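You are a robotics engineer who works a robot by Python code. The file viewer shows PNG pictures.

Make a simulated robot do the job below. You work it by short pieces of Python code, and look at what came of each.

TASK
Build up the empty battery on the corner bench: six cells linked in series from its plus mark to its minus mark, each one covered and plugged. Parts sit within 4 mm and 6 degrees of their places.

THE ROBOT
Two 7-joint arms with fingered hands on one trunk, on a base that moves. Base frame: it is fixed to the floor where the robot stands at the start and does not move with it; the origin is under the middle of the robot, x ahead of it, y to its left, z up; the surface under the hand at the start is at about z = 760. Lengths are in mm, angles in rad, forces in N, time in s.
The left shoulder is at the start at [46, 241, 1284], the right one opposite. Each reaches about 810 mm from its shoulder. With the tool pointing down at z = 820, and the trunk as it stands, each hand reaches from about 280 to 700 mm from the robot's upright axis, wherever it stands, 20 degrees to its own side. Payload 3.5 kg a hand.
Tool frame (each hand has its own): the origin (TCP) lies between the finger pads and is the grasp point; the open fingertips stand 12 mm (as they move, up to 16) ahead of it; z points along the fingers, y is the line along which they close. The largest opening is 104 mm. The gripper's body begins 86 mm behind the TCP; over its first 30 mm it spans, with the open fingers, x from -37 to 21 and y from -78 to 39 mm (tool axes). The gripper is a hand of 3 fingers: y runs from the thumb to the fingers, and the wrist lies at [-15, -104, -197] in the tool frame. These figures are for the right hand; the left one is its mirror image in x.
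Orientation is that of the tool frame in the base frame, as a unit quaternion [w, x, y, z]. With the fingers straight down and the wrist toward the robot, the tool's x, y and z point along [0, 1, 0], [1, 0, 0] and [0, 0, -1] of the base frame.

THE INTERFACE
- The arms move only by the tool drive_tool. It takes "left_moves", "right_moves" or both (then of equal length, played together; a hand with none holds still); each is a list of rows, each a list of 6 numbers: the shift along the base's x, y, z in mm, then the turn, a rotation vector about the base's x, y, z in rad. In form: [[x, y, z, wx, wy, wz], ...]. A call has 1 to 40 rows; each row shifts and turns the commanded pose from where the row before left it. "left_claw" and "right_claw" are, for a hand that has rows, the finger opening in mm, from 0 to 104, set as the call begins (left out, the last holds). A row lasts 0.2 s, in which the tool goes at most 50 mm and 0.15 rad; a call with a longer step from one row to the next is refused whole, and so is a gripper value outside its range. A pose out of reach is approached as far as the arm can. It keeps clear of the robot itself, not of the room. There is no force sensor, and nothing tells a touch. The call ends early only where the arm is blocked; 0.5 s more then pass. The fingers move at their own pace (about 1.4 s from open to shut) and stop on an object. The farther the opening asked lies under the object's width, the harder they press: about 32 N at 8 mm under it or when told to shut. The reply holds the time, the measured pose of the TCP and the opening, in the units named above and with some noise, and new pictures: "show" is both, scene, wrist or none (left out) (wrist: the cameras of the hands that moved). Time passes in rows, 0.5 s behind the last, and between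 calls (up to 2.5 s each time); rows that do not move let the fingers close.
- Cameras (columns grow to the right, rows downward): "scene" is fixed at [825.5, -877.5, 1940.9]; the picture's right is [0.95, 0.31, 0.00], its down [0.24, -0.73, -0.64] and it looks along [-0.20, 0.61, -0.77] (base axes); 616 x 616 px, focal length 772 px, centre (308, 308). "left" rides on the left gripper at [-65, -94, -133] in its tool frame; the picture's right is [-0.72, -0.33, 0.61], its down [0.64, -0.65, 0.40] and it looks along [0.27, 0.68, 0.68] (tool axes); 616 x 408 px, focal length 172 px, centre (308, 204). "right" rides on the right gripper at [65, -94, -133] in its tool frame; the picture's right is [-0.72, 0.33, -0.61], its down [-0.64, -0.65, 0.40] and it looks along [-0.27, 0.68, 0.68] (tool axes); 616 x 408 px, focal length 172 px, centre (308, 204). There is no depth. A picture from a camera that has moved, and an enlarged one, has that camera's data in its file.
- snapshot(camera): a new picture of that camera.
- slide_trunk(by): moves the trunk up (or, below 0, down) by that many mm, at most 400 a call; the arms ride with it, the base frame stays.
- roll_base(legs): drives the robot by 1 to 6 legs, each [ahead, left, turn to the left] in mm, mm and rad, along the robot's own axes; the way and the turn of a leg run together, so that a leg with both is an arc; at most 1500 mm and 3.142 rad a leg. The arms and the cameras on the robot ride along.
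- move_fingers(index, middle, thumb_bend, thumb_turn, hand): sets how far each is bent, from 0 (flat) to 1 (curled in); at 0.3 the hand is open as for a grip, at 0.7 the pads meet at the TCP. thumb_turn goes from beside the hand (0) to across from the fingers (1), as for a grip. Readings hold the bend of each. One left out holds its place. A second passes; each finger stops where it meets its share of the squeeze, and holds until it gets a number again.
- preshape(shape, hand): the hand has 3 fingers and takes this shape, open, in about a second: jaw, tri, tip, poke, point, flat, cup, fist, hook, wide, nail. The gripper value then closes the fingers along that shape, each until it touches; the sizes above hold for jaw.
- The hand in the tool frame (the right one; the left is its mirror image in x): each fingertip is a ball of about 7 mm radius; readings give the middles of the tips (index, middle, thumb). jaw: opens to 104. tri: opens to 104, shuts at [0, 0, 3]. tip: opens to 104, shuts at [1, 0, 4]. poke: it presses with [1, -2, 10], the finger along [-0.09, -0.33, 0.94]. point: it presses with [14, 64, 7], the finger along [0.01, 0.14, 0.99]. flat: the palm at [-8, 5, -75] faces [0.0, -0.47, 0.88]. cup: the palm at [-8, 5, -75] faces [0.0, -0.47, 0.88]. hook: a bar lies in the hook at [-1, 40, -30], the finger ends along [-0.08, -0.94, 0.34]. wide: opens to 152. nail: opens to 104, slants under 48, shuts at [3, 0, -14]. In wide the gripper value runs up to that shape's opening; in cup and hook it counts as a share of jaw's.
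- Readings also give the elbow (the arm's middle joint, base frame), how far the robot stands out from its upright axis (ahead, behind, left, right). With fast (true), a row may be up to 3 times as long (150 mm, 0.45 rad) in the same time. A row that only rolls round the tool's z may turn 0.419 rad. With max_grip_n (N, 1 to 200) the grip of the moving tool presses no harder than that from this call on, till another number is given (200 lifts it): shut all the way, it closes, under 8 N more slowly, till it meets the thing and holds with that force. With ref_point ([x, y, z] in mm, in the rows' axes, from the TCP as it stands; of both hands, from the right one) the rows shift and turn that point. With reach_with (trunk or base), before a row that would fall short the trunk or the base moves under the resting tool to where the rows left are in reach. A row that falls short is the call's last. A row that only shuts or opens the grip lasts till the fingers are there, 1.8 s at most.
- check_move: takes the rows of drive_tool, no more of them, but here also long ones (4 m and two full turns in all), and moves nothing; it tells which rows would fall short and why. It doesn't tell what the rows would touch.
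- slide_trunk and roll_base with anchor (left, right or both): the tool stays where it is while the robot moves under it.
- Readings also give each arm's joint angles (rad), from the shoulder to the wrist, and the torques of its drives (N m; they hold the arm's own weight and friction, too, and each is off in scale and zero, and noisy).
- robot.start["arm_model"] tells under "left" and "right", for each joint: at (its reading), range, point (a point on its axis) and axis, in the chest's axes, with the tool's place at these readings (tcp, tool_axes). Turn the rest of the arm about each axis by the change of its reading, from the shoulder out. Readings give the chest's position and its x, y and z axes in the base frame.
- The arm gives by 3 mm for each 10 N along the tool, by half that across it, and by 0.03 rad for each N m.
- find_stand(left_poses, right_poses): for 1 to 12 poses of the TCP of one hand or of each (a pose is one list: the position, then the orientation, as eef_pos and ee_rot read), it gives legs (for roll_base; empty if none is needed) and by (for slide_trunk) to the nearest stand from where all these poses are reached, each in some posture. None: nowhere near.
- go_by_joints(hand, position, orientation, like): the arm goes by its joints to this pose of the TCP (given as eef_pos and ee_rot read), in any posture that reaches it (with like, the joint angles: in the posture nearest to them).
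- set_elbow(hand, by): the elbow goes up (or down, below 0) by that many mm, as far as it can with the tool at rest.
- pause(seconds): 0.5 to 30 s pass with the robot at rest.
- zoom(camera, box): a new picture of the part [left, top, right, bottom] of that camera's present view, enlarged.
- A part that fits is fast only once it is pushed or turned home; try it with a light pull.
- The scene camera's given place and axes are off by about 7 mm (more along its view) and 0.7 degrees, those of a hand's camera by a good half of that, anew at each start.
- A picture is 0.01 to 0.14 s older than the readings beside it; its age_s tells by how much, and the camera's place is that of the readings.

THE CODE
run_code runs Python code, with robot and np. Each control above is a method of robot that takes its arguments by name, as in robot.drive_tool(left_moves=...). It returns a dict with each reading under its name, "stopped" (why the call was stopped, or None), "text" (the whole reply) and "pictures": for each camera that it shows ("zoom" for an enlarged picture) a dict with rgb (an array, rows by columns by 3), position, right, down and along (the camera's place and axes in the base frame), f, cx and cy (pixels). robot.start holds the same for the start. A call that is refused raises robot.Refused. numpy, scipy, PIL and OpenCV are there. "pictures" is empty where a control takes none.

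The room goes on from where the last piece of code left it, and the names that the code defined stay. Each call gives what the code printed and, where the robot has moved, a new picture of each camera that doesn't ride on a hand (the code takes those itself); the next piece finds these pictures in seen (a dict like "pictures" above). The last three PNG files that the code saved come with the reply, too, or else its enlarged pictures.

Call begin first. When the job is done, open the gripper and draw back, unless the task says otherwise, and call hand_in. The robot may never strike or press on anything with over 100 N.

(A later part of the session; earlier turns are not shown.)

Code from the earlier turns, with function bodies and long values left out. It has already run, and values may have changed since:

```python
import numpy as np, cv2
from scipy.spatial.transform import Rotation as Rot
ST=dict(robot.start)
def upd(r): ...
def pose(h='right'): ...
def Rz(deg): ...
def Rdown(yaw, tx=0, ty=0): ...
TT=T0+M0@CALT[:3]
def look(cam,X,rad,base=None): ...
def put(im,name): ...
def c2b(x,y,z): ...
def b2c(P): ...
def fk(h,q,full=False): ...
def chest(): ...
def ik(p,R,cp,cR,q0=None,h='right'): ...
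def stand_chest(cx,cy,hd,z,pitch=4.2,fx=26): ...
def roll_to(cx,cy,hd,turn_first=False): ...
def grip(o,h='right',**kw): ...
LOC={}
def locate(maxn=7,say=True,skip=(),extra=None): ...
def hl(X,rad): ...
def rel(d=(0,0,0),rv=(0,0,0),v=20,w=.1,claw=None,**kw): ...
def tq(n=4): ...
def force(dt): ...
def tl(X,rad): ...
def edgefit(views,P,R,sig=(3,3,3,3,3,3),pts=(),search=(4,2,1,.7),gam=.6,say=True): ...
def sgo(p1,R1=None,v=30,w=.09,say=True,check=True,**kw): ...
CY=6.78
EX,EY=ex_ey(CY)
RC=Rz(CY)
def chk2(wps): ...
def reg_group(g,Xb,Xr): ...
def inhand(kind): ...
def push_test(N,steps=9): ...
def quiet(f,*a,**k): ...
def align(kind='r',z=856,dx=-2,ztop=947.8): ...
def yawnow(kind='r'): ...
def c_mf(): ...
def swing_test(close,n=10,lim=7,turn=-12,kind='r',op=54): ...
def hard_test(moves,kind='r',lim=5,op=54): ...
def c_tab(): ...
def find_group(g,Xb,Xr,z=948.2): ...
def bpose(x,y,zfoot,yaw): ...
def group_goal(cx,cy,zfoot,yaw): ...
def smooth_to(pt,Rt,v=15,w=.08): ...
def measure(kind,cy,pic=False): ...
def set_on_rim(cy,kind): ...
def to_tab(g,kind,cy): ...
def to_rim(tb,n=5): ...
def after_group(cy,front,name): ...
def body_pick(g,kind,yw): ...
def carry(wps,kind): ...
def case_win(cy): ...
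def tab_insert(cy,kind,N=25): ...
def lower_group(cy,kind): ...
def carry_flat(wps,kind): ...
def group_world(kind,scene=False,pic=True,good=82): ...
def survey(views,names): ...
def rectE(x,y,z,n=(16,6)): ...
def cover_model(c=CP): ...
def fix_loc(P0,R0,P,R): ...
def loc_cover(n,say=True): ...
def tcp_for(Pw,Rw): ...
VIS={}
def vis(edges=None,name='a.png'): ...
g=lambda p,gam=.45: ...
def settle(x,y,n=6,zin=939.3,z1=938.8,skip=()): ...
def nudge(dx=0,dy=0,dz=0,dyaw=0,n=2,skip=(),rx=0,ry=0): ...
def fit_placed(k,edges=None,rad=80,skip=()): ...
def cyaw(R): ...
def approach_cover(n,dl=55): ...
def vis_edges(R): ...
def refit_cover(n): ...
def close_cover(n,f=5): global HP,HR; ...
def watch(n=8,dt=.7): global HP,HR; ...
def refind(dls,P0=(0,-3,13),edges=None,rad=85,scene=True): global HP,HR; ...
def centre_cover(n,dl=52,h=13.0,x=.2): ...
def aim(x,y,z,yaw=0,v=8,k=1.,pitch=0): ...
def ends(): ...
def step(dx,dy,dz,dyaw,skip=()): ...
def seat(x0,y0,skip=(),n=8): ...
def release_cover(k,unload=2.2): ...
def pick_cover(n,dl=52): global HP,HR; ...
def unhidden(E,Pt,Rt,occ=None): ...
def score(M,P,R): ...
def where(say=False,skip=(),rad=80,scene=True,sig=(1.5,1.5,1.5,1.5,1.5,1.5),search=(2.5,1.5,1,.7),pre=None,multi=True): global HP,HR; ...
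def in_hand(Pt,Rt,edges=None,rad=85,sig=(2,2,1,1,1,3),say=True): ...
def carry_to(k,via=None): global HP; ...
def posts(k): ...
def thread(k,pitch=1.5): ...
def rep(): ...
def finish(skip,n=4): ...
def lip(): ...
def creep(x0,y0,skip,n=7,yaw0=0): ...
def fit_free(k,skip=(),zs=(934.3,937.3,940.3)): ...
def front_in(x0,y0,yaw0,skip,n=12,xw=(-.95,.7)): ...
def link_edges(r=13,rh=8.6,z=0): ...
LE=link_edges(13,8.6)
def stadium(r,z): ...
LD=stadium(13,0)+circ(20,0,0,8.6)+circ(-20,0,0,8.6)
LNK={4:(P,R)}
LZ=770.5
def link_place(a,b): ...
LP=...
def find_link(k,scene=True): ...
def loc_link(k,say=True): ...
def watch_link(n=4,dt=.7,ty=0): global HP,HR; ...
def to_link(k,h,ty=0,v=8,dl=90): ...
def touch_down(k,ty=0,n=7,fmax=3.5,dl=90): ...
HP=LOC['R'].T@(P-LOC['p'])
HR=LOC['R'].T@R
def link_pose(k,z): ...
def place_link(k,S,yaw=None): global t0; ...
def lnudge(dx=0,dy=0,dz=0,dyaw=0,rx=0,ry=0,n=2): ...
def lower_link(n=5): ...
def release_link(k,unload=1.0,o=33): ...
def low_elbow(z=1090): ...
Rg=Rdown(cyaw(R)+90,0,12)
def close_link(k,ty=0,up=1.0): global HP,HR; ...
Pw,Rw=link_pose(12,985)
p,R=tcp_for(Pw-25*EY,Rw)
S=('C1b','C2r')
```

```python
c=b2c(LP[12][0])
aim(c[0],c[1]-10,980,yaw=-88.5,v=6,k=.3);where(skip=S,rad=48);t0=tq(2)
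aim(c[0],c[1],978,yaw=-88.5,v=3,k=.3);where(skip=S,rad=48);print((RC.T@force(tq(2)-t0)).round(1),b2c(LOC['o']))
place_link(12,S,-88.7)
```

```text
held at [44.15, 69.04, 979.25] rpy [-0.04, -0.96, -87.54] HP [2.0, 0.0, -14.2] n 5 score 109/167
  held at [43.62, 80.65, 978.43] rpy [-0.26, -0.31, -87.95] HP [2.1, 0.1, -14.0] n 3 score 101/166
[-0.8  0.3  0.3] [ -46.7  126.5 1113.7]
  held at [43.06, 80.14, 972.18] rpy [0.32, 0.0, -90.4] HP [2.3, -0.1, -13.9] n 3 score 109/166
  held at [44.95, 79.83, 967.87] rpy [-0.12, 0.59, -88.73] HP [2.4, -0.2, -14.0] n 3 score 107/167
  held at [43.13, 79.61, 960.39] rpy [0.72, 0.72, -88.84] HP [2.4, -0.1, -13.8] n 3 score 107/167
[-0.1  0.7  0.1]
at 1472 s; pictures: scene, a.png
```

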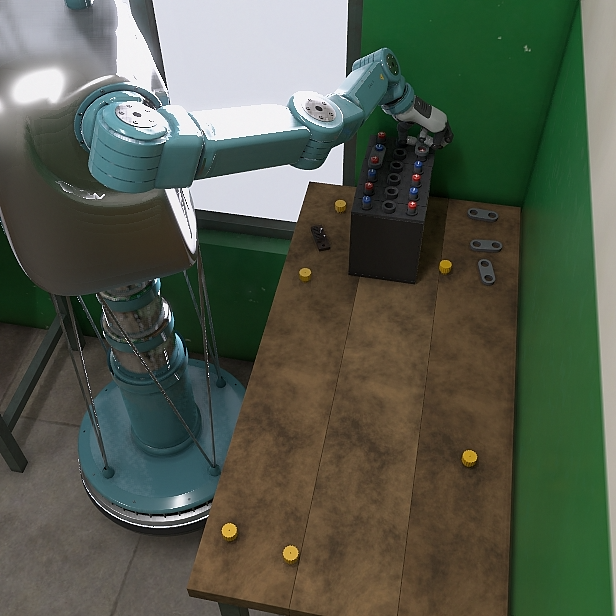

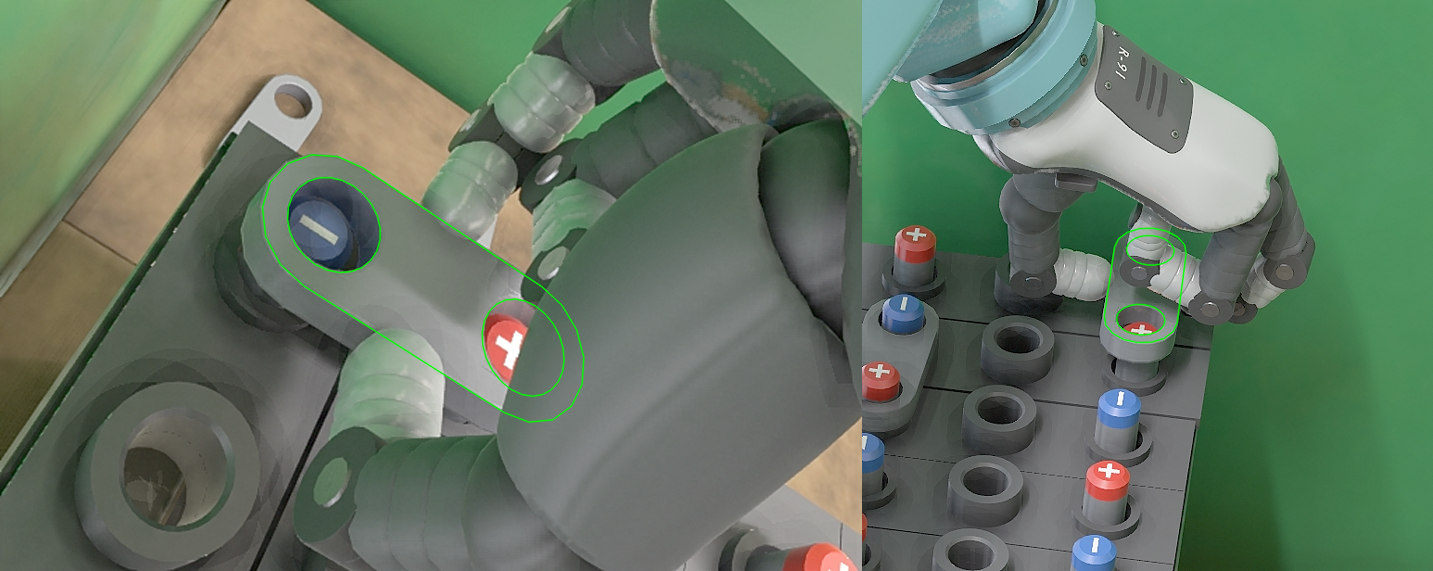

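```python
lnudge(.5,0,-3)
lower_link(6)
```

```text
held at [43.51, 79.26, 957.97] rpy [1.05, 1.04, -89.04] HP [2.3, -0.1, -13.7] n 3 score 109/167
     F [ 0.2  0.2 -0.3]
  held at [43.46, 79.48, 956.39] rpy [0.62, 1.36, -88.79] HP [2.4, -0.3, -13.9] n 3 score 112/167
     F [ 0.5  0.2 -0.7]
  held at [43.77, 79.39, 954.02] rpy [1.07, 1.18, -88.86] HP [2.2, -0.1, -13.7] n 3 score 107/167
     F [-0.  -0.   0.1]
  held at [43.62, 79.58, 952.13] rpy [0.52, 2.09, -88.67] HP [2.4, -0.3, -14.0] n 3 score 103/167
     F [-0.3 -0.1  0.4]
  held at [43.79, 79.7, 950.62] rpy [1.31, 2.04, -88.61] HP [2.4, -0.2, -14.1] n 3 score 88/167
     F [0.1 0.  0.1]
  held at [43.39, 80.05, 948.78] rpy [1.05, 1.74, -88.2] HP [2.6, 0.0, -14.3] n 3 score 93/167
     F [0.8 0.4 1.7]
  held at [42.96, 79.84, 948.46] rpy [1.46, 3.72, -88.58] HP [2.9, -0.5, -14.5] n 3 score 94/167
     F [0.  0.2 3.8]
at 1481 s; pictures: scene, a.png
```

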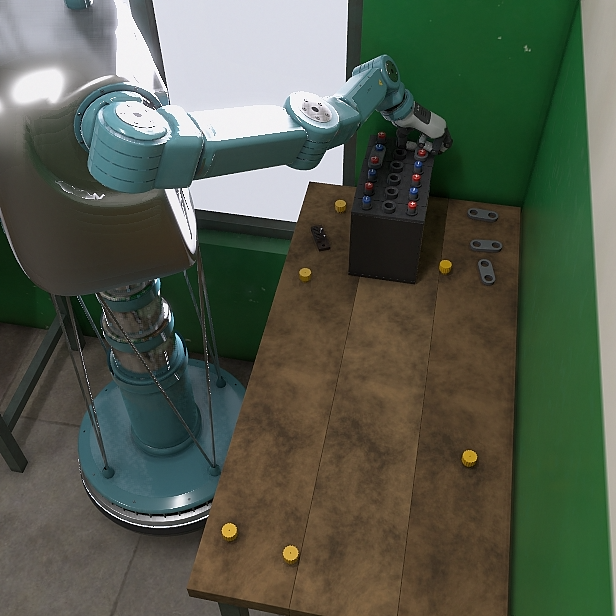

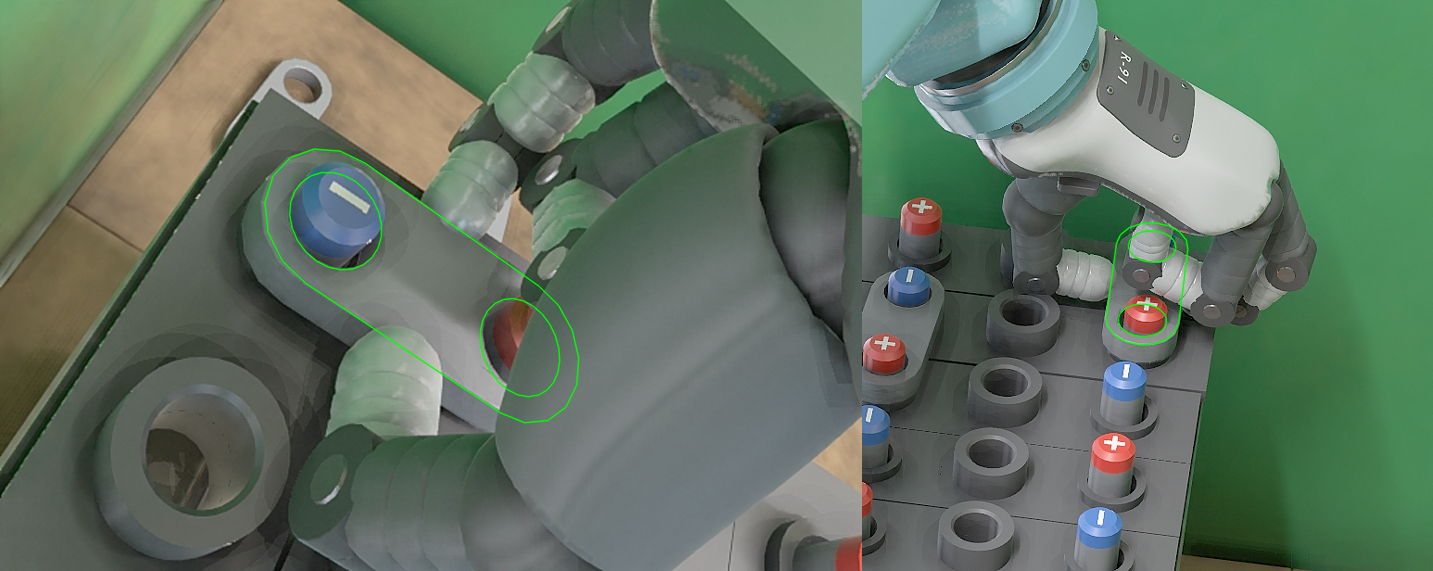

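```python
VIS['R']=Rz(cyaw(VIS['R']));VIS['P'][2]=947.6
release_link(12,1.8)
fit_placed(12,LE,48);vis(LD)
```

```text
open 34.7 [[1.7, 23.7, -14.0], [-9.5, -1.9, -57.9], [3.1, -26.3, -15.2]] [0.69, 1.0, 0.46, 1.0]
at [ 33.   66.5 988.6] err [0.7 1.1 1. ] open 33.0 elbow [ -92. -260. 1208.]
fit x [0.53, 0.33, -0.43, 0.66, 0.46, -1.88] inliers 126/200 med 0.20
12 at [43.3, 79.32, 947.17] rpy [0.66, 0.47, -90.45]
fit x [-0.02, 0.05, -0.06, 0.55, -0.08, -0.17] inliers 125/200 med 0.21
12 at [43.35, 79.33, 947.12] rpy [1.21, 0.39, -90.62]
at 1486 s; pictures: scene, a.png
```

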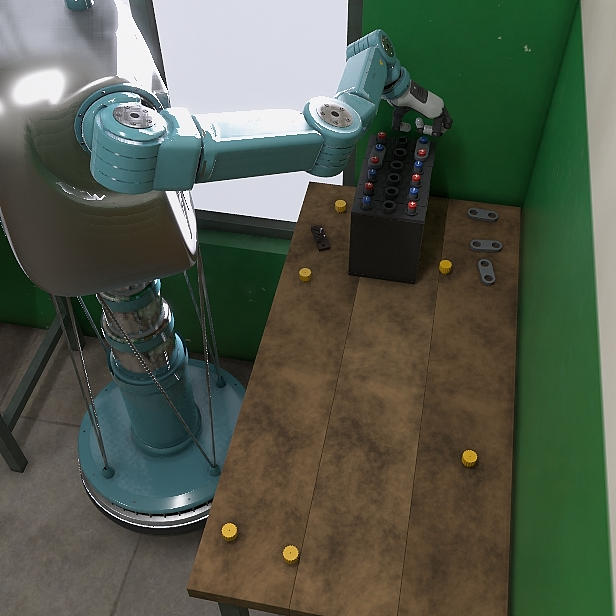

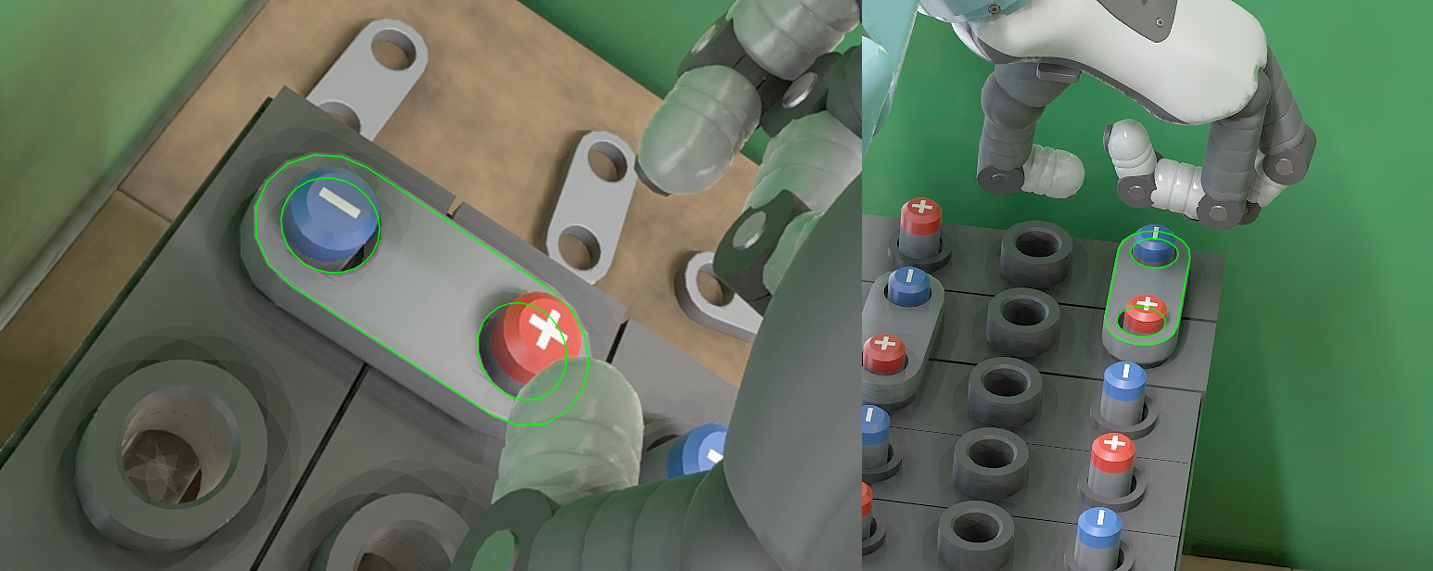

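```python
sgo(c2b(0,-200,1020),Rdown(CY+35),v=40,w=.08);low_elbow(1090)
sgo(c2b(0,-450,1000),Rdown(CY+20),v=40,w=.08)
r=upd(robot.preshape(shape='poke',hand='right'));print(r['text'])
cp,cR=chest();print(b2c(cp),Rot.from_matrix(RC.T@cR).as_euler('ZYX',degrees=True))
a=tl([0,0,-15],70);b=look('scene',pose()[0]+[0,0,30],55)
put(np.hstack([cv2.resize(a['rgb'],None,fx=616/408,fy=616/408)[:616],b['rgb']]),'a.png')
```

```text
at [   1.9 -199.9 1018.6] err [ 1.9  0.3 -1.4] open 33.0 elbow [ -40. -552. 1244.]
at [   0.3 -448.8  998.8] err [ 0.2  1.3 -1.2] open 33.0 elbow [-277. -711. 1156.]
t: 1494.6
left_eef_pos: [-23.0, 260.3, 510.9]
left_ee_rot: [-0.156, 0.424, 0.879, -0.154]
left_opening: 96.0
left_shape: fist
left_bend: [1.0, 1.0, 0.85, 0.85]
left_fingertips: [[-6.0, -4.4, -58.2], [9.9, -7.2, -57.2], [-19.0, 18.1, -19.3]]
left_joint angles: [-0.262, 0.12, 0.026, 0.641, -0.147, -0.084, 0.103]
left_joint torques: [-1.65, 2.41, 0.79, 1.18, -0.04, 0.15, 0.01]
left_elbow: [-51.6, 174.0, 1004.2]
right_eef_pos: [652.1, -146.2, 999.0]
right_ee_rot: [0.0, 0.524, 0.852, 0.002]
right_opening: 0.0
right_shape: poke
right_bend: [0.67, 0.91, 1.0, 0.93]
right_fingertips: [[1.9, 4.6, 4.9], [-8.9, -3.7, -43.7], [10.9, -0.4, -36.9]]
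right_joint angles: [-0.712, 0.888, 0.644, 2.447, 0.712, -1.23, 0.621]
right_joint torques: [0.92, 5.77, 3.78, 2.49, -0.29, 0.37, 0.1]
right_elbow: [408.9, -437.3, 1155.1]
trunk travel left (down, up): [-392.0, 362.0]
robot x, y, heading: [145.9, -23.9, 0.691]
stands out: [351.0, 240.0, 360.0, 560.0]
chest position: [165.4, -6.9, 1298.8]
chest axes: [[0.7674, 0.6378, -0.0657], [-0.6392, 0.769, 0.0], [0.0505, 0.042, 0.9978]]
[-466.5 -252.7 1298.8] [33.   3.8 -0. ]
at 1495 s; pictures: scene, a.png
```

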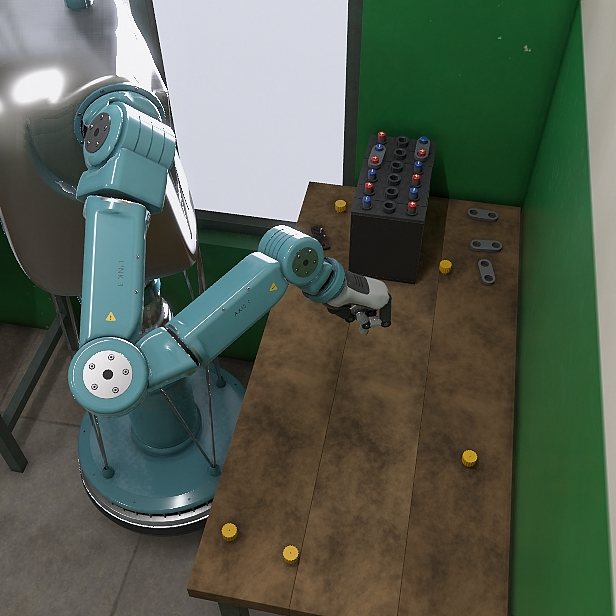

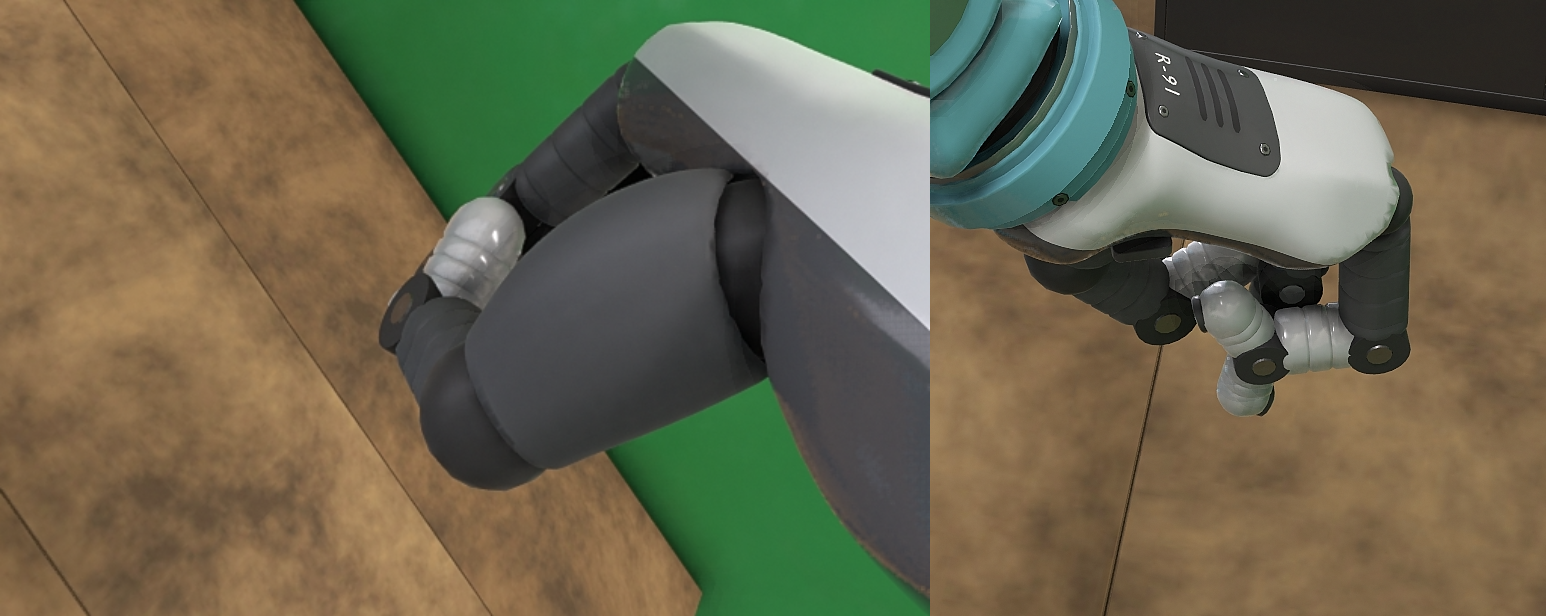

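```python
TIP=np.array([1.9,4.0,4.5])
def dbox(P):
    c=b2c(P);d=np.maximum(np.array([abs(c[0])-69,abs(c[1])-122,c[2]-957]),0);return np.linalg.norm(d)
def clear(q,cp,cR):
    a,Ra,pts,axs=fk('right',q,True);W=lambda v:cp+cR@v
    sh,el,wr=W(pts[1]),W(pts[3]),W(pts[5]);p=W(a);R=cR@Ra
    parts={'upper':[(sh+t*(el-sh),55) for t in np.linspace(0,1,8)],'fore':[(el+t*(wr-el),48) for t in np.linspace(0,1,10)],
      'hand':[(wr+t*(p+R@[-5,-30,-100]-wr),48-8*t) for t in np.linspace(0,1,5)]+[(p+R@[x,y,z],12) for x in(-16,11) for y,z in((30,-85),(30,-35),(-42,-60))],'cam':[(p+R@(TT+[4,-10,-10]),26)]}
    out={}
    for n,L in parts.items(): out[n]=(round(min(dbox(P)-r for P,r in L)),round(min(min(276-b2c(P)[0],156.5-b2c(P)[1])-r for P,r in L)))
    return out
def poke_pose(x,y,z,R): return c2b(x,y,z)-R@TIP
def hole(k,s): P,R=LNK[k];return b2c(P+R@[20*s,0,0])
print([hole(k,s).round(1) for k in (1,2,3) for s in (-1,1)])
for st in [(-465,-250,70,1298),(-465,-250,80,1298),(-465,-250,70,1220)]:
    cp,cR=stand_chest(*st);print(st)
    for n,(x,y),R in [('L1',hole(1,-1)[:2],Rdown(CY+95,-8,0)),('L2',hole(2,-1)[:2],Rdown(CY+90,-8,0)),('L3',hole(3,-1)[:2],Rdown(CY+75,-8,0)),('out',(175,-250),Rdown(CY+70,-8,0))]:
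        q,e,el=ik(poke_pose(x,y,772,R),R,cp,cR,q0=[.9,.5,-.4,1.,1.,-1.,-.8])
        with np.printoptions(precision=2): print('  ',n,'BAD %.0f'%e if e>2 else 'ok',q,b2c(el).round(),clear(q,cp,cR))
print(Rdown(CY+90,-8,0)@[0,0,-100]@RC)
```

```text
[array([170.9, 105.4, 770.5]), array([210.8, 103.3, 770.5]), array([183.4,   8. , 770.5]), array([223.1,  12.2, 770.5]), array([213. , -85.3, 770.5]), array([203.2, -46.5, 770.5])]
(-465, -250, 70, 1298)
   L1 BAD 34 [ 0.87  0.52 -0.15  0.1   1.56 -0.85 -1.69] [ -14. -144. 1132.] {'upper': (122, 235), 'fore': (28, 51), 'hand': (47, 19), 'cam': (-8, 163)}
   L2 ok [ 0.38  0.69 -0.    0.67  1.58 -0.84 -1.41] [  -9. -263. 1084.] {'upper': (135, 230), 'fore': (42, 28), 'hand': (81, 28), 'cam': (16, 139)}
   L3 ok [-0.    0.75  0.2   0.94  1.61 -0.69 -1.18] [ -21. -350. 1079.] {'upper': (204, 242), 'fore': (103, 34), 'hand': (97, 28), 'cam': (55, 140)}
   out ok [-0.42  0.49  0.81  1.21  1.52 -0.9  -1.32] [-109. -441. 1061.] {'upper': (277, 330), 'fore': (224, 83), 'hand': (137, 65), 'cam': (199, 187)}
(-465, -250, 80, 1298)
   L1 ok [ 0.62  0.7   0.04  0.25  1.61 -0.87 -1.65] [  -3. -139. 1115.] {'upper': (104, 224), 'fore': (33, 28), 'hand': (73, 17), 'cam': (16, 139)}
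   L2 ok [ 0.02  0.76  0.28  0.83  1.66 -0.83 -1.38] [  -8. -267. 1081.] {'upper': (136, 229), 'fore': (43, 28), 'hand': (81, 28), 'cam': (16, 139)}
   L3 ok [-0.27  0.67  0.59  1.    1.6  -0.76 -1.24] [ -33. -333. 1075.] {'upper': (187, 254), 'fore': (99, 34), 'hand': (97, 28), 'cam': (55, 140)}
   out ok [-0.51  0.37  1.08  1.16  1.55 -0.99 -1.43] [-113. -407. 1063.] {'upper': (248, 334), 'fore': (220, 83), 'hand': (137, 65), 'cam': (199, 187)}
(-465, -250, 70, 1220)
   L1 ok [ 0.63  0.69 -0.17  0.74  1.4  -0.92 -1.15] [   4. -213. 1033.] {'upper': (63, 217), 'fore': (0, 28), 'hand': (73, 17), 'cam': (16, 139)}
   L2 ok [ 0.19  0.85  0.02  1.11  1.51 -0.86 -1.01] [   7. -318. 1024.] {'upper': (152, 214), 'fore': (51, 28), 'hand': (81, 28), 'cam': (16, 139)}
   L3 ok [-0.17  0.79  0.41  1.29  1.39 -0.81 -0.83] [ -22. -388. 1015.] {'upper': (210, 243), 'fore': (107, 34), 'hand': (97, 28), 'cam': (55, 140)}
   out ok [-0.42  0.41  1.03  1.51  1.31 -1.15 -1.08] [-127. -445.  977.] {'upper': (246, 348), 'fore': (224, 83), 'hand': (137, 65), 'cam': (199, 187)}
[ -0.  -13.9  99. ]
at 1495 s; pictures: none, as the robot has not moved
```

```python
sgo(c2b(10,-520,1040),Rdown(CY+10),v=40)
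roll_to(-468,-248,82)
print(ST['right_joint angles'],b2c(ST['right_elbow']),ST['stands out'],Rot.from_matrix(RC.T@pose()[1]).as_euler('ZYX',degrees=True))
R3=Rdown(CY+75,-8,0)
h=hole(3,-1)
chk2([(c2b(120,-220,1020),Rdown(CY+70,-4,0)),(poke_pose(h[0]-10,h[1]-20,880,R3),R3),(poke_pose(h[0],h[1],772,R3),R3)])
def now_clear():
    q=np.array(ST['right_joint angles']);print('q',q.round(2).tolist(),clear(q,*chest()))
now_clear()
put(robot.snapshot(camera='right')['pictures']['right']['rgb'],'a.png')
```

```text
at [   7.9 -520.6 1040.1] err [-2.  -0.8  0.1] open 0.0 elbow [-305. -712. 1156.]
base [-466.8 -244.3] hd 81.9 R [  51.5  -39.9 1041.4] L [-783.9 -153.4  509.8]
[-0.789, 0.794, 0.981, 2.419, 0.885, -1.347, 0.536] [ -14.2 -406.5 1155.9] [321.0, 240.0, 360.0, 544.0] [ 149.3    0.1 -179.9]
5 every row is in reach
q [-0.79, 0.79, 0.98, 2.42, 0.88, -1.35, 0.54] {'upper': (281, 232), 'fore': (225, 218), 'hand': (106, 154), 'cam': (202, 225)}
at 1499 s; pictures: scene, a.png
```

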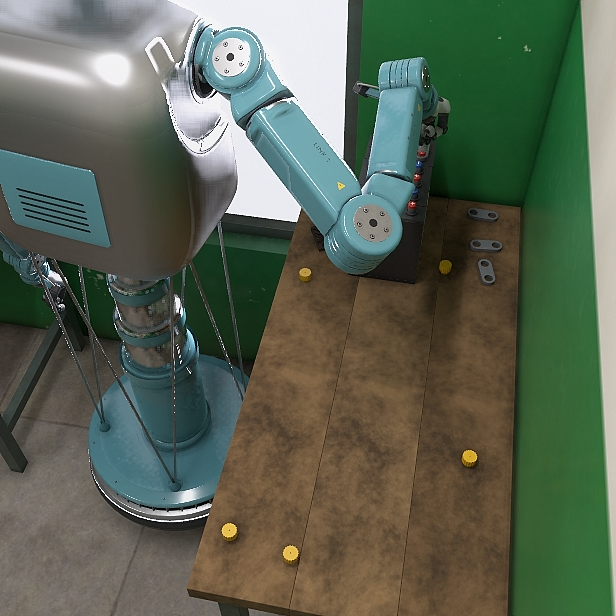

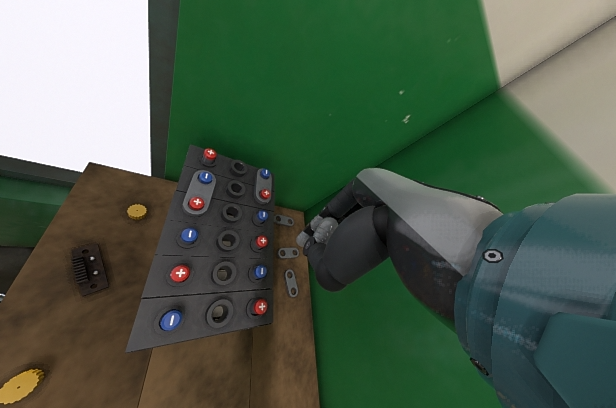

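```python
sgo(c2b(120,-220,1020),Rdown(CY+70,-4,0),v=35,w=.08);now_clear()
sgo(poke_pose(h[0]-10,h[1]-20,880,R3),R3,v=30);now_clear()
sgo(poke_pose(h[0]+5,h[1]-30,815,R3),R3,v=20);now_clear()
OCC_poke=None
pz=tl([0,0,-15],70)
poly=np.array([(375,325),(388,295),(422,265),(445,210),(490,180),(560,115),(620,60),(650,15),(1000,15),(1000,620),(800,480),(765,385),(560,475),(480,497),(425,460),(400,385)])/(616/408)
OCC_poke=np.stack([(poly[:,0]-pz['cx'])/pz['f'],(poly[:,1]-pz['cy'])/pz['f']],1).astype(np.float32);OCC=OCC_poke
locate();find_link(3,scene=False);vis(LD);print(ST['right_fingertips'])
```

```text
at [ 119.3 -220.9 1019.4] err [-0.6 -1.  -0.6] open 0.0 elbow [-138. -473. 1128.]
q [-0.86, 0.3, 1.44, 2.08, 1.45, -1.32, -0.57] {'upper': (307, 340), 'fore': (285, 134), 'hand': (120, 120), 'cam': (246, 239)}
at [ 203.3 -108.3  885.2] err [-0.6  1.9  1.3] open 0.0 elbow [ -62. -373. 1078.]
q [-0.47, 0.55, 1.0, 1.48, 1.32, -1.04, -0.88] {'upper': (223, 283), 'fore': (145, 44), 'hand': (94, 38), 'cam': (84, 150)}
at [ 220.2 -120.4  817.8] err [ 1.6 -0.1 -1.1] open 0.0 elbow [ -55. -344. 1065.]
q [-0.35, 0.56, 0.95, 1.15, 1.4, -0.99, -1.19] {'upper': (193, 276), 'fore': (130, 27), 'hand': (111, 23), 'cam': (88, 134)}
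loc [ 218.4 -121.4  817.3] vs reading [-1.7 -1.2 -0.5] marks PBy:0.0
link 3 score 82 [207.1 -65.6 770.5] 103.9
[[2.5, 0.8, 3.0], [-8.9, -3.6, -46.5], [6.3, -2.8, -40.7]]
at 1506 s; pictures: scene, a.png
```

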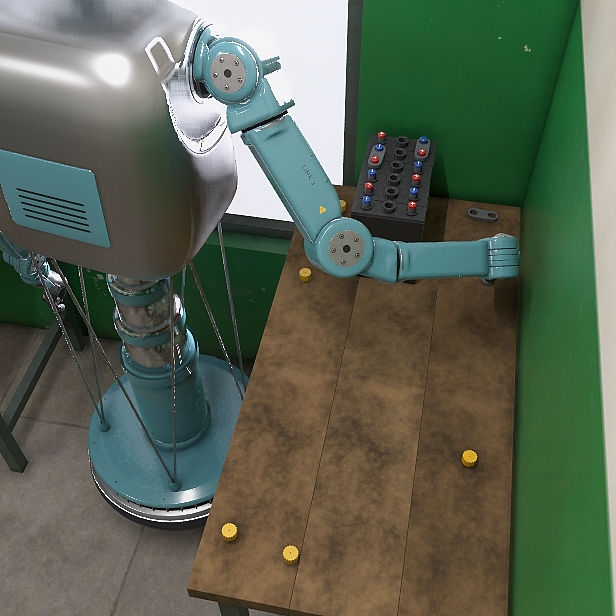

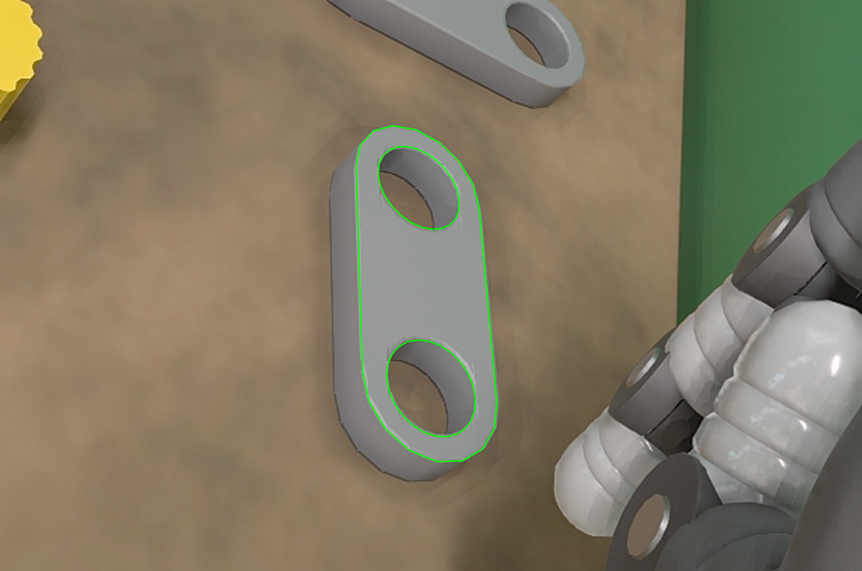

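```python
TIP=np.array([2.1,.6,3.3])
def tip_true(): return LOC['p']+LOC['R']@TIP
def into_hole(k,s,R):
    loc_link(k)
    for z,v in ((790,10),(779,4)):
        h=hole(k,s);smooth_to(poke_pose(h[0],h[1],z,R),R,v=v,w=.05);loc_link(k);print('   tip-hole',(b2c(tip_true())-hole(k,s)).round(1))
    global t0
    t0=tq(2)
    h=hole(k,s);smooth_to(poke_pose(h[0],h[1],771.5,R),R,v=2,w=.05);loc_link(k);print('   tip-hole',(b2c(tip_true())-hole(k,s)).round(1),'F',(RC.T@force(tq(1)-t0)).round(1))
    now_clear();vis(LD)
into_hole(3,-1,R3)
```

```text
link in tool [24.8 43.9 54.5] TCP above top 47.3 x [ 0.3 -0.3 -0.5] score 82 100
link in tool [11.9 15.7 26. ] TCP above top 23.6 x [ 0.5 -0.4 -0.9] score 68 86
   tip-hole [ 0.1 -0.5 20.4]
link in tool [11.9 16.8 13.5] TCP above top 11.0 x [ 0.4  0.  -0.8] score 56 73
   tip-hole [0.3 0.  7.9]
link in tool [12.1 16.9  7. ] TCP above top 4.5 x [-0.   0.4 -0.2] score 58 60
   tip-hole [0.7 0.7 1.4] F [ 0.4  0.2 -0.2]
q [-0.19, 0.56, 0.84, 0.98, 1.37, -0.91, -1.28] {'upper': (153, 271), 'fore': (88, 32), 'hand': (97, 28), 'cam': (52, 139)}
at 1512 s; pictures: scene, a.png
```

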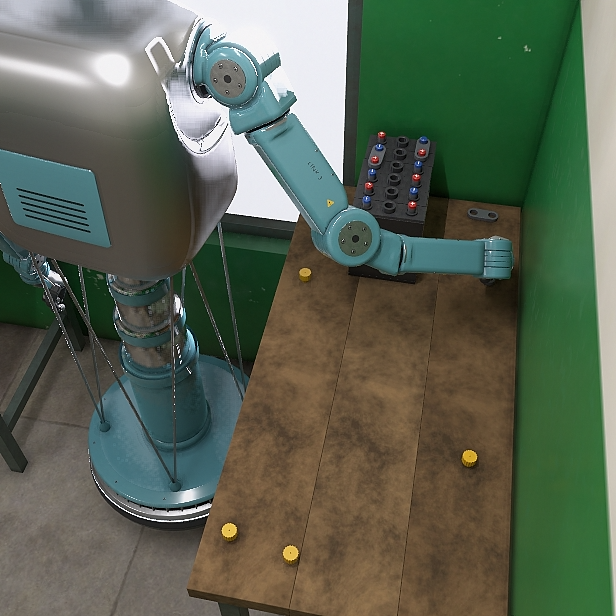

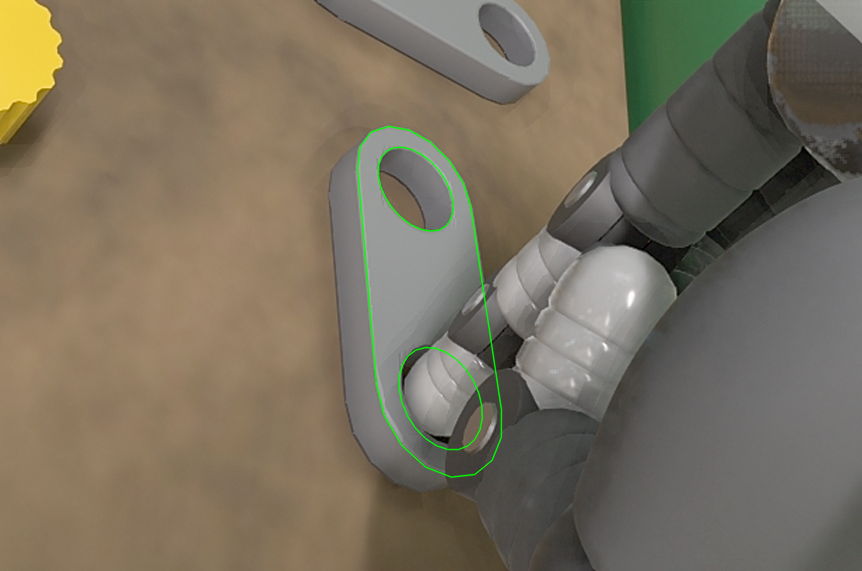

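```python
def track(k,s,yaws):
    locate(say=False);tp=tip_true();tp[2]=LZ;ph=hl(tp,62);best=None
    for a in yaws:
        R0=Rz(a);P0=tp-R0@[20*s,0,0]+R0@[-1.5*s,0,0];E=unhidden(LE,LOC['R'].T@(P0-LOC['p']),LOC['R'].T@R0)
        if len(E[0])<20: continue
        P,R,x,M=edgefit([(ph,E)],P0,R0,sig=(2,2,1.5,.1,.1,5),search=(4,2,1,.7),say=False);sc=score(M,P,R)
        if best is None or sc>best[0]: best=(sc,P,R,M,len(E[0]))
    sc,P,R,M,n=best;VIS.update(M=M,P=P,R=R);hgt=tip_true()[2]-P[2]
    P=P.copy();P[2]=LZ;LNK[k]=(P,Rz(cyaw(R)))
    print('link',k,'at',b2c(P)[:2],'yaw %.0f'%(cyaw(R)-CY),'score %d/%d'%(sc,n),'tip above top %.1f'%hgt,'tip-hole',(b2c(tip_true())-hole(k,s))[:2].round(1))
    return hgt,sc/n
def drag(k,s,path,v=14):
    for x,y in path:
        d=c2b(x,y,0)-tip_true();d[2]=np.clip(1.0-drag.h,-1.5,1.5);L=np.linalg.norm(d[:2])
        a0=cyaw(LNK[k][1]);tr=np.degrees(np.arctan2(s*d[1],s*d[0]));da=(a0-tr+180)%360-180
        a1=tr+np.degrees(2*np.arctan(np.tan(np.radians(da)/2)*np.exp(-L/40)))
        sgo(pose()[0]+d,v=v,say=False)
        drag.h,q=track(k,s,[a1+e for e in (0,-6,6,-13,13)])
        f=RC.T@force(tq(1)-t0)
        if q<.55: print('lost');break
    now_clear();vis(LD)
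drag.h=1.4
drag(3,-1,[(205,-125),(185,-190)])
```

```text
link 3 at [ 202.1 -103.6] yaw 92 score 57/61 tip above top 0.8 tip-hole [ 1.8 -0.9]
link 3 at [ 188.  -168.9] yaw 77 score 42/47 tip above top 1.5 tip-hole [ 1.5 -0.9]
q [-0.43, 0.44, 1.03, 1.1, 1.5, -1.0, -1.42] {'upper': (213, 309), 'fore': (168, 60), 'hand': (110, 55), 'cam': (146, 166)}
at 1516 s; pictures: scene, a.png
```

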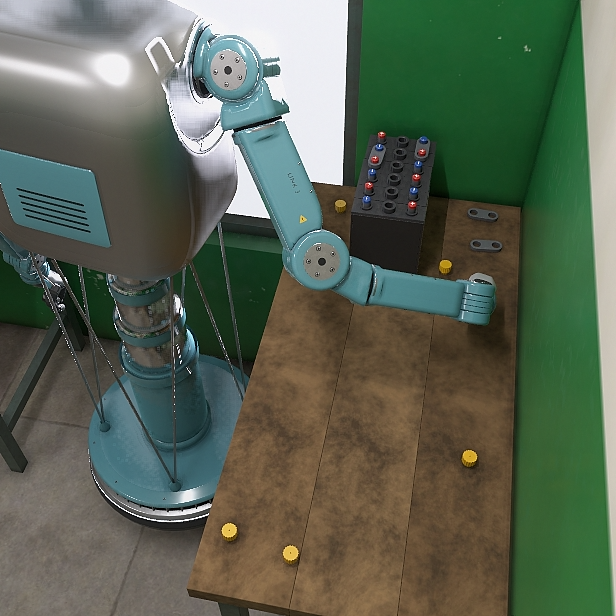

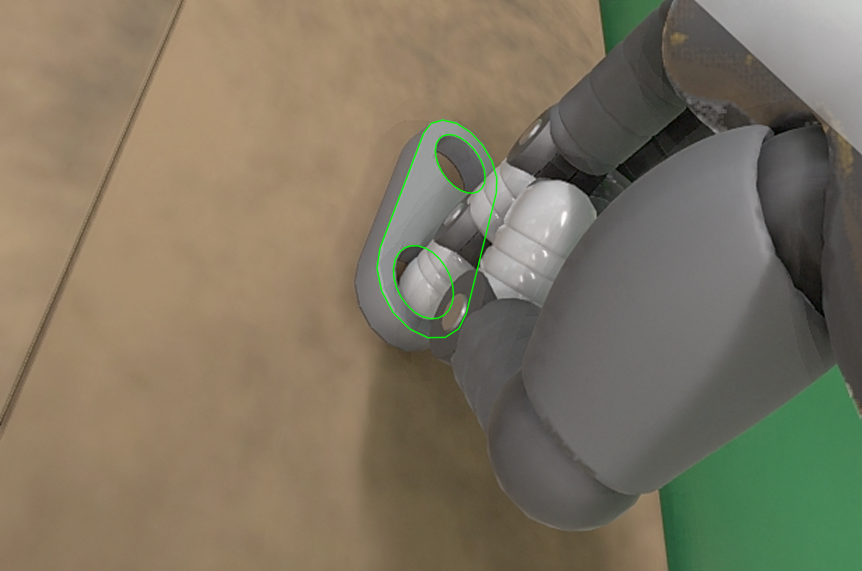

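```python
drag(3,-1,[(140,-260),(100,-330),(97,-385)],v=16)
def lift_out(k):
    rel((0,0,25),v=8);find_link(k,scene=False)
lift_out(3)
R2=Rdown(CY+90,-6,0);h=hole(2,-1)
sgo(poke_pose(190,-200,830,R3),R3,v=30);now_clear()
sgo(poke_pose(h[0]+5,h[1]-30,815,R2),R2,v=25);now_clear()
locate();find_link(2,scene=False);vis(LD)
```

```text
link 3 at [ 148.9 -242.9] yaw 62 score 25/26 tip above top 1.3 tip-hole [ 0.7 -0.8]
link 3 at [ 109.1 -310.3] yaw 60 score 21/22 tip above top 0.5 tip-hole [ 0.5 -1.7]
link 3 at [ 102.7 -365.2] yaw 84 score 27/39 tip above top 1.3 tip-hole [-3.1 -0.9]
q [-0.71, 0.22, 1.28, 1.02, 1.74, -1.24, -1.84] {'upper': (286, 340), 'fore': (307, 148), 'hand': (228, 143), 'cam': (342, 254)}
link 3 score 82 [ 102.4 -364.   770.5] 76.7
at [ 190.1 -201.6  834.6] err [-1.6 -0.2  1.4] open 0.0 elbow [ -93. -402. 1074.]
q [-0.57, 0.44, 1.09, 1.33, 1.5, -1.05, -1.23] {'upper': (246, 314), 'fore': (191, 57), 'hand': (117, 51), 'cam': (157, 164)}
at [190.2 -23.3 817.6] err [-0.2 -0.4 -0.6] open 0.0 elbow [ -27. -288. 1070.]
q [-0.14, 0.67, 0.68, 1.08, 1.36, -1.04, -1.22] {'upper': (147, 248), 'fore': (68, 22), 'hand': (87, 22), 'cam': (27, 133)}
loc [190.4 -24.2 817.4] vs reading [ 0.3 -0.9 -0.2] marks PBy:0.0
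link 2 score 58 [202.8   9.3 770.5] 4.3
at 1531 s; pictures: scene, a.png
```

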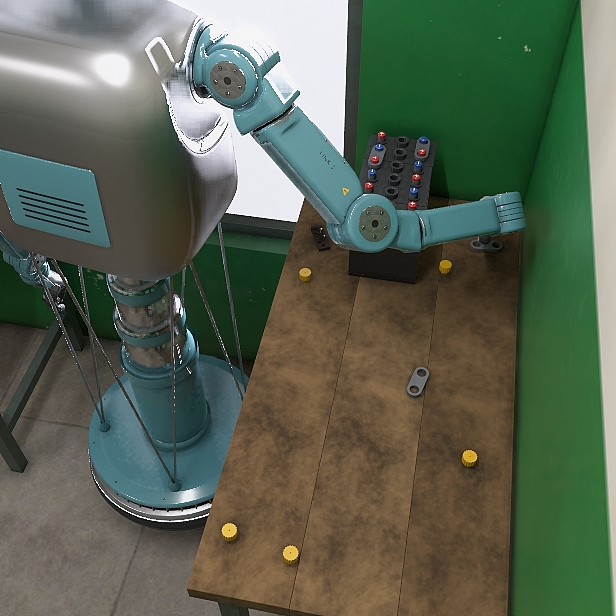

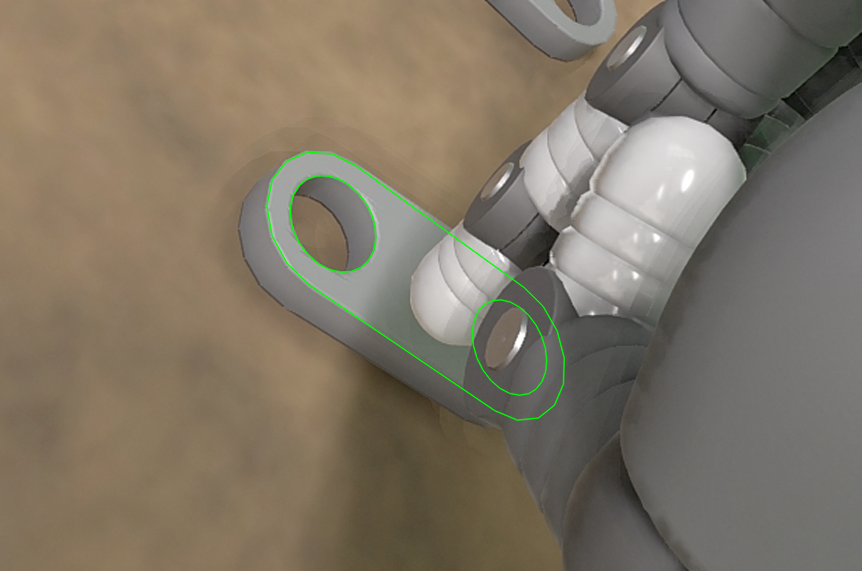

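```python
into_hole(2,-1,R2)
drag.h=1.2
drag(2,-1,[(186,-90)],v=12)
```

```text
link in tool [-12.3  28.2  50.2] TCP above top 46.9 x [-0.  -0.1  0.1] score 43 51
link in tool [-17.8   0.   23.1] TCP above top 22.9 x [-0.2 -0.1  0.1] score 38 39
   tip-hole [ 0.1 -0.1 19.7]
link in tool [-17.5   0.9  11. ] TCP above top 11.0 x [-0.6 -0.5  0. ] score 23 24
   tip-hole [0.4 0.4 7.8]
link in tool [-17.3   1.2   4.9] TCP above top 4.7 x [-0.5 -0.6  0. ] score 13 13
   tip-hole [0.5 0.8 1.5] F [ 0.   0.2 -0.6]
q [0.05, 0.65, 0.57, 0.84, 1.33, -0.96, -1.35] {'upper': (108, 247), 'fore': (29, 28), 'hand': (81, 28), 'cam': (16, 139)}
link 2 at [189.4 -66.2] yaw 71 score 16/22 tip above top 0.7 tip-hole [ 2.5 -4.8]
q [-0.22, 0.62, 0.77, 0.95, 1.46, -1.05, -1.46] {'upper': (161, 260), 'fore': (93, 25), 'hand': (84, 25), 'cam': (74, 136)}
at 1540 s; pictures: scene, a.png
```

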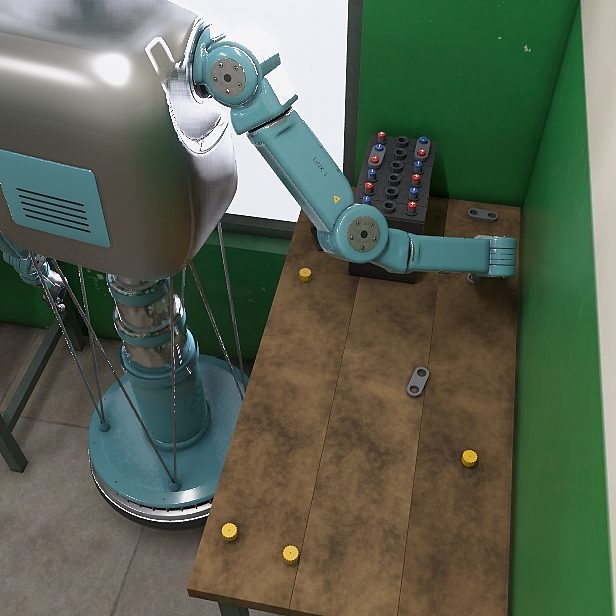

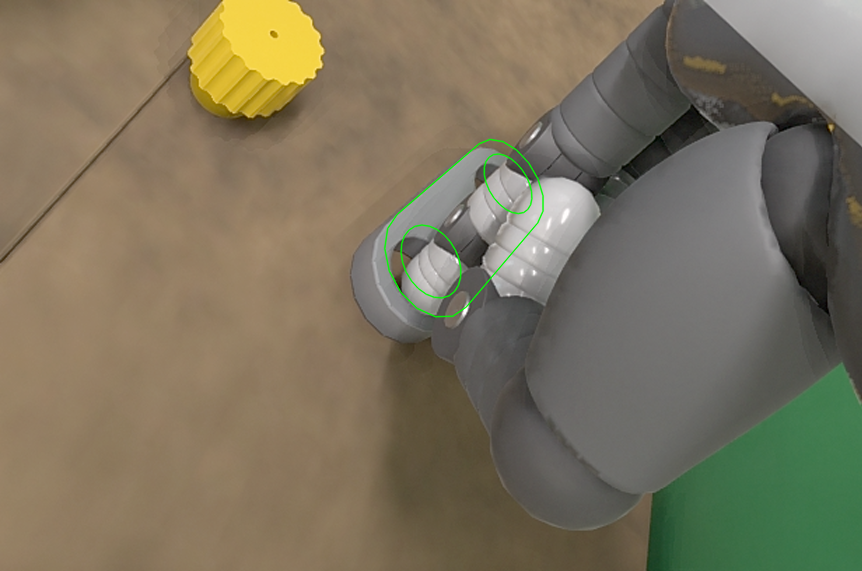

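```python
def turn_on_tip(Rn,d=(0,0,0)):
    p,R=pose();sgo(p+R@TIP-Rn@TIP+RC@np.array(d,float),Rn,v=14,w=.05,say=False)
turn_on_tip(Rdown(CY+70,-6,0),(-3,-70,0));LNK[2]=(LNK[2][0],RC@Rz(85))
drag.h,q=track(2,-1,[CY+a for a in (75,82,90)])
drag(2,-1,[(178,-240),(178,-335)],v=16)
lift_out(2)
R1=Rdown(CY+95,-4,0);h=hole(1,-1)
sgo(poke_pose(185,-150,840,R3),R3,v=30);now_clear()
sgo(poke_pose(185,-20,840,R2),R2,v=25);now_clear()
chk2([(poke_pose(h[0]+5,h[1]-30,815,R1),R1),(poke_pose(h[0],h[1],790,R1),R1),(poke_pose(h[0],h[1],771,R1),R1)])
cp,cR=chest()
for R in (R1,Rdown(CY+95,0,0),Rdown(CY+90,0,0),Rdown(CY+98,-4,-4)):
    q,e,el=ik(poke_pose(h[0],h[1],771,R),R,cp,cR,q0=ST['right_joint angles']);print(round(e,1),q.round(2).tolist(),clear(q,cp,cR))
```

```text
link 2 at [ 186.5 -138.6] yaw 88 score 43/60 tip above top 2.1 tip-hole [-2.4 -1.2]
link 2 at [ 178.8 -221.8] yaw 90 score 42/61 tip above top 1.7 tip-hole [-1.2  1.4]
link 2 at [ 176.2 -314.6] yaw 88 score 61/61 tip above top 0.5 tip-hole [ 2.4 -1. ]
q [-0.6, 0.44, 1.21, 0.87, 1.69, -1.12, -1.69] {'upper': (256, 314), 'fore': (268, 76), 'hand': (204, 60), 'cam': (278, 180)}
link 2 score 83 [ 176.5 -313.9  770.5] 87.4
at [ 187.6 -150.5  843.2] err [0.8 1.2 0. ] open 0.0 elbow [ -79. -397. 1081.]
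q [-0.56, 0.48, 0.98, 1.41, 1.46, -0.96, -1.08] {'upper': (241, 303), 'fore': (153, 60), 'hand': (94, 55), 'cam': (109, 166)}
at [185.4 -21.5 841.9] err [-1.7 -0.8 -1.3] open 0.0 elbow [ -17. -307. 1084.]
q [-0.23, 0.71, 0.66, 1.21, 1.4, -1.02, -1.1] {'upper': (169, 241), 'fore': (84, 26), 'hand': (83, 26), 'cam': (26, 137)}
3 every row is in reach
0.0 [0.59, 0.73, 0.03, 0.28, 1.54, -0.87, -1.55] {'upper': (104, 225), 'fore': (36, 30), 'hand': (72, 11), 'cam': (15, 140)}
0.0 [0.64, 0.73, -0.03, 0.26, 1.46, -0.86, -1.47] {'upper': (110, 222), 'fore': (41, 31), 'hand': (72, 8), 'cam': (14, 137)}
0.0 [0.47, 0.74, -0.03, 0.52, 1.43, -0.8, -1.2] {'upper': (94, 226), 'fore': (32, 40), 'hand': (69, 10), 'cam': (4, 132)}
0.0 [0.45, 0.73, 0.03, 0.49, 1.52, -0.83, -1.49] {'upper': (92, 227), 'fore': (28, 37), 'hand': (67, 11), 'cam': (12, 143)}
at 1555 s; pictures: scene, a.png
```

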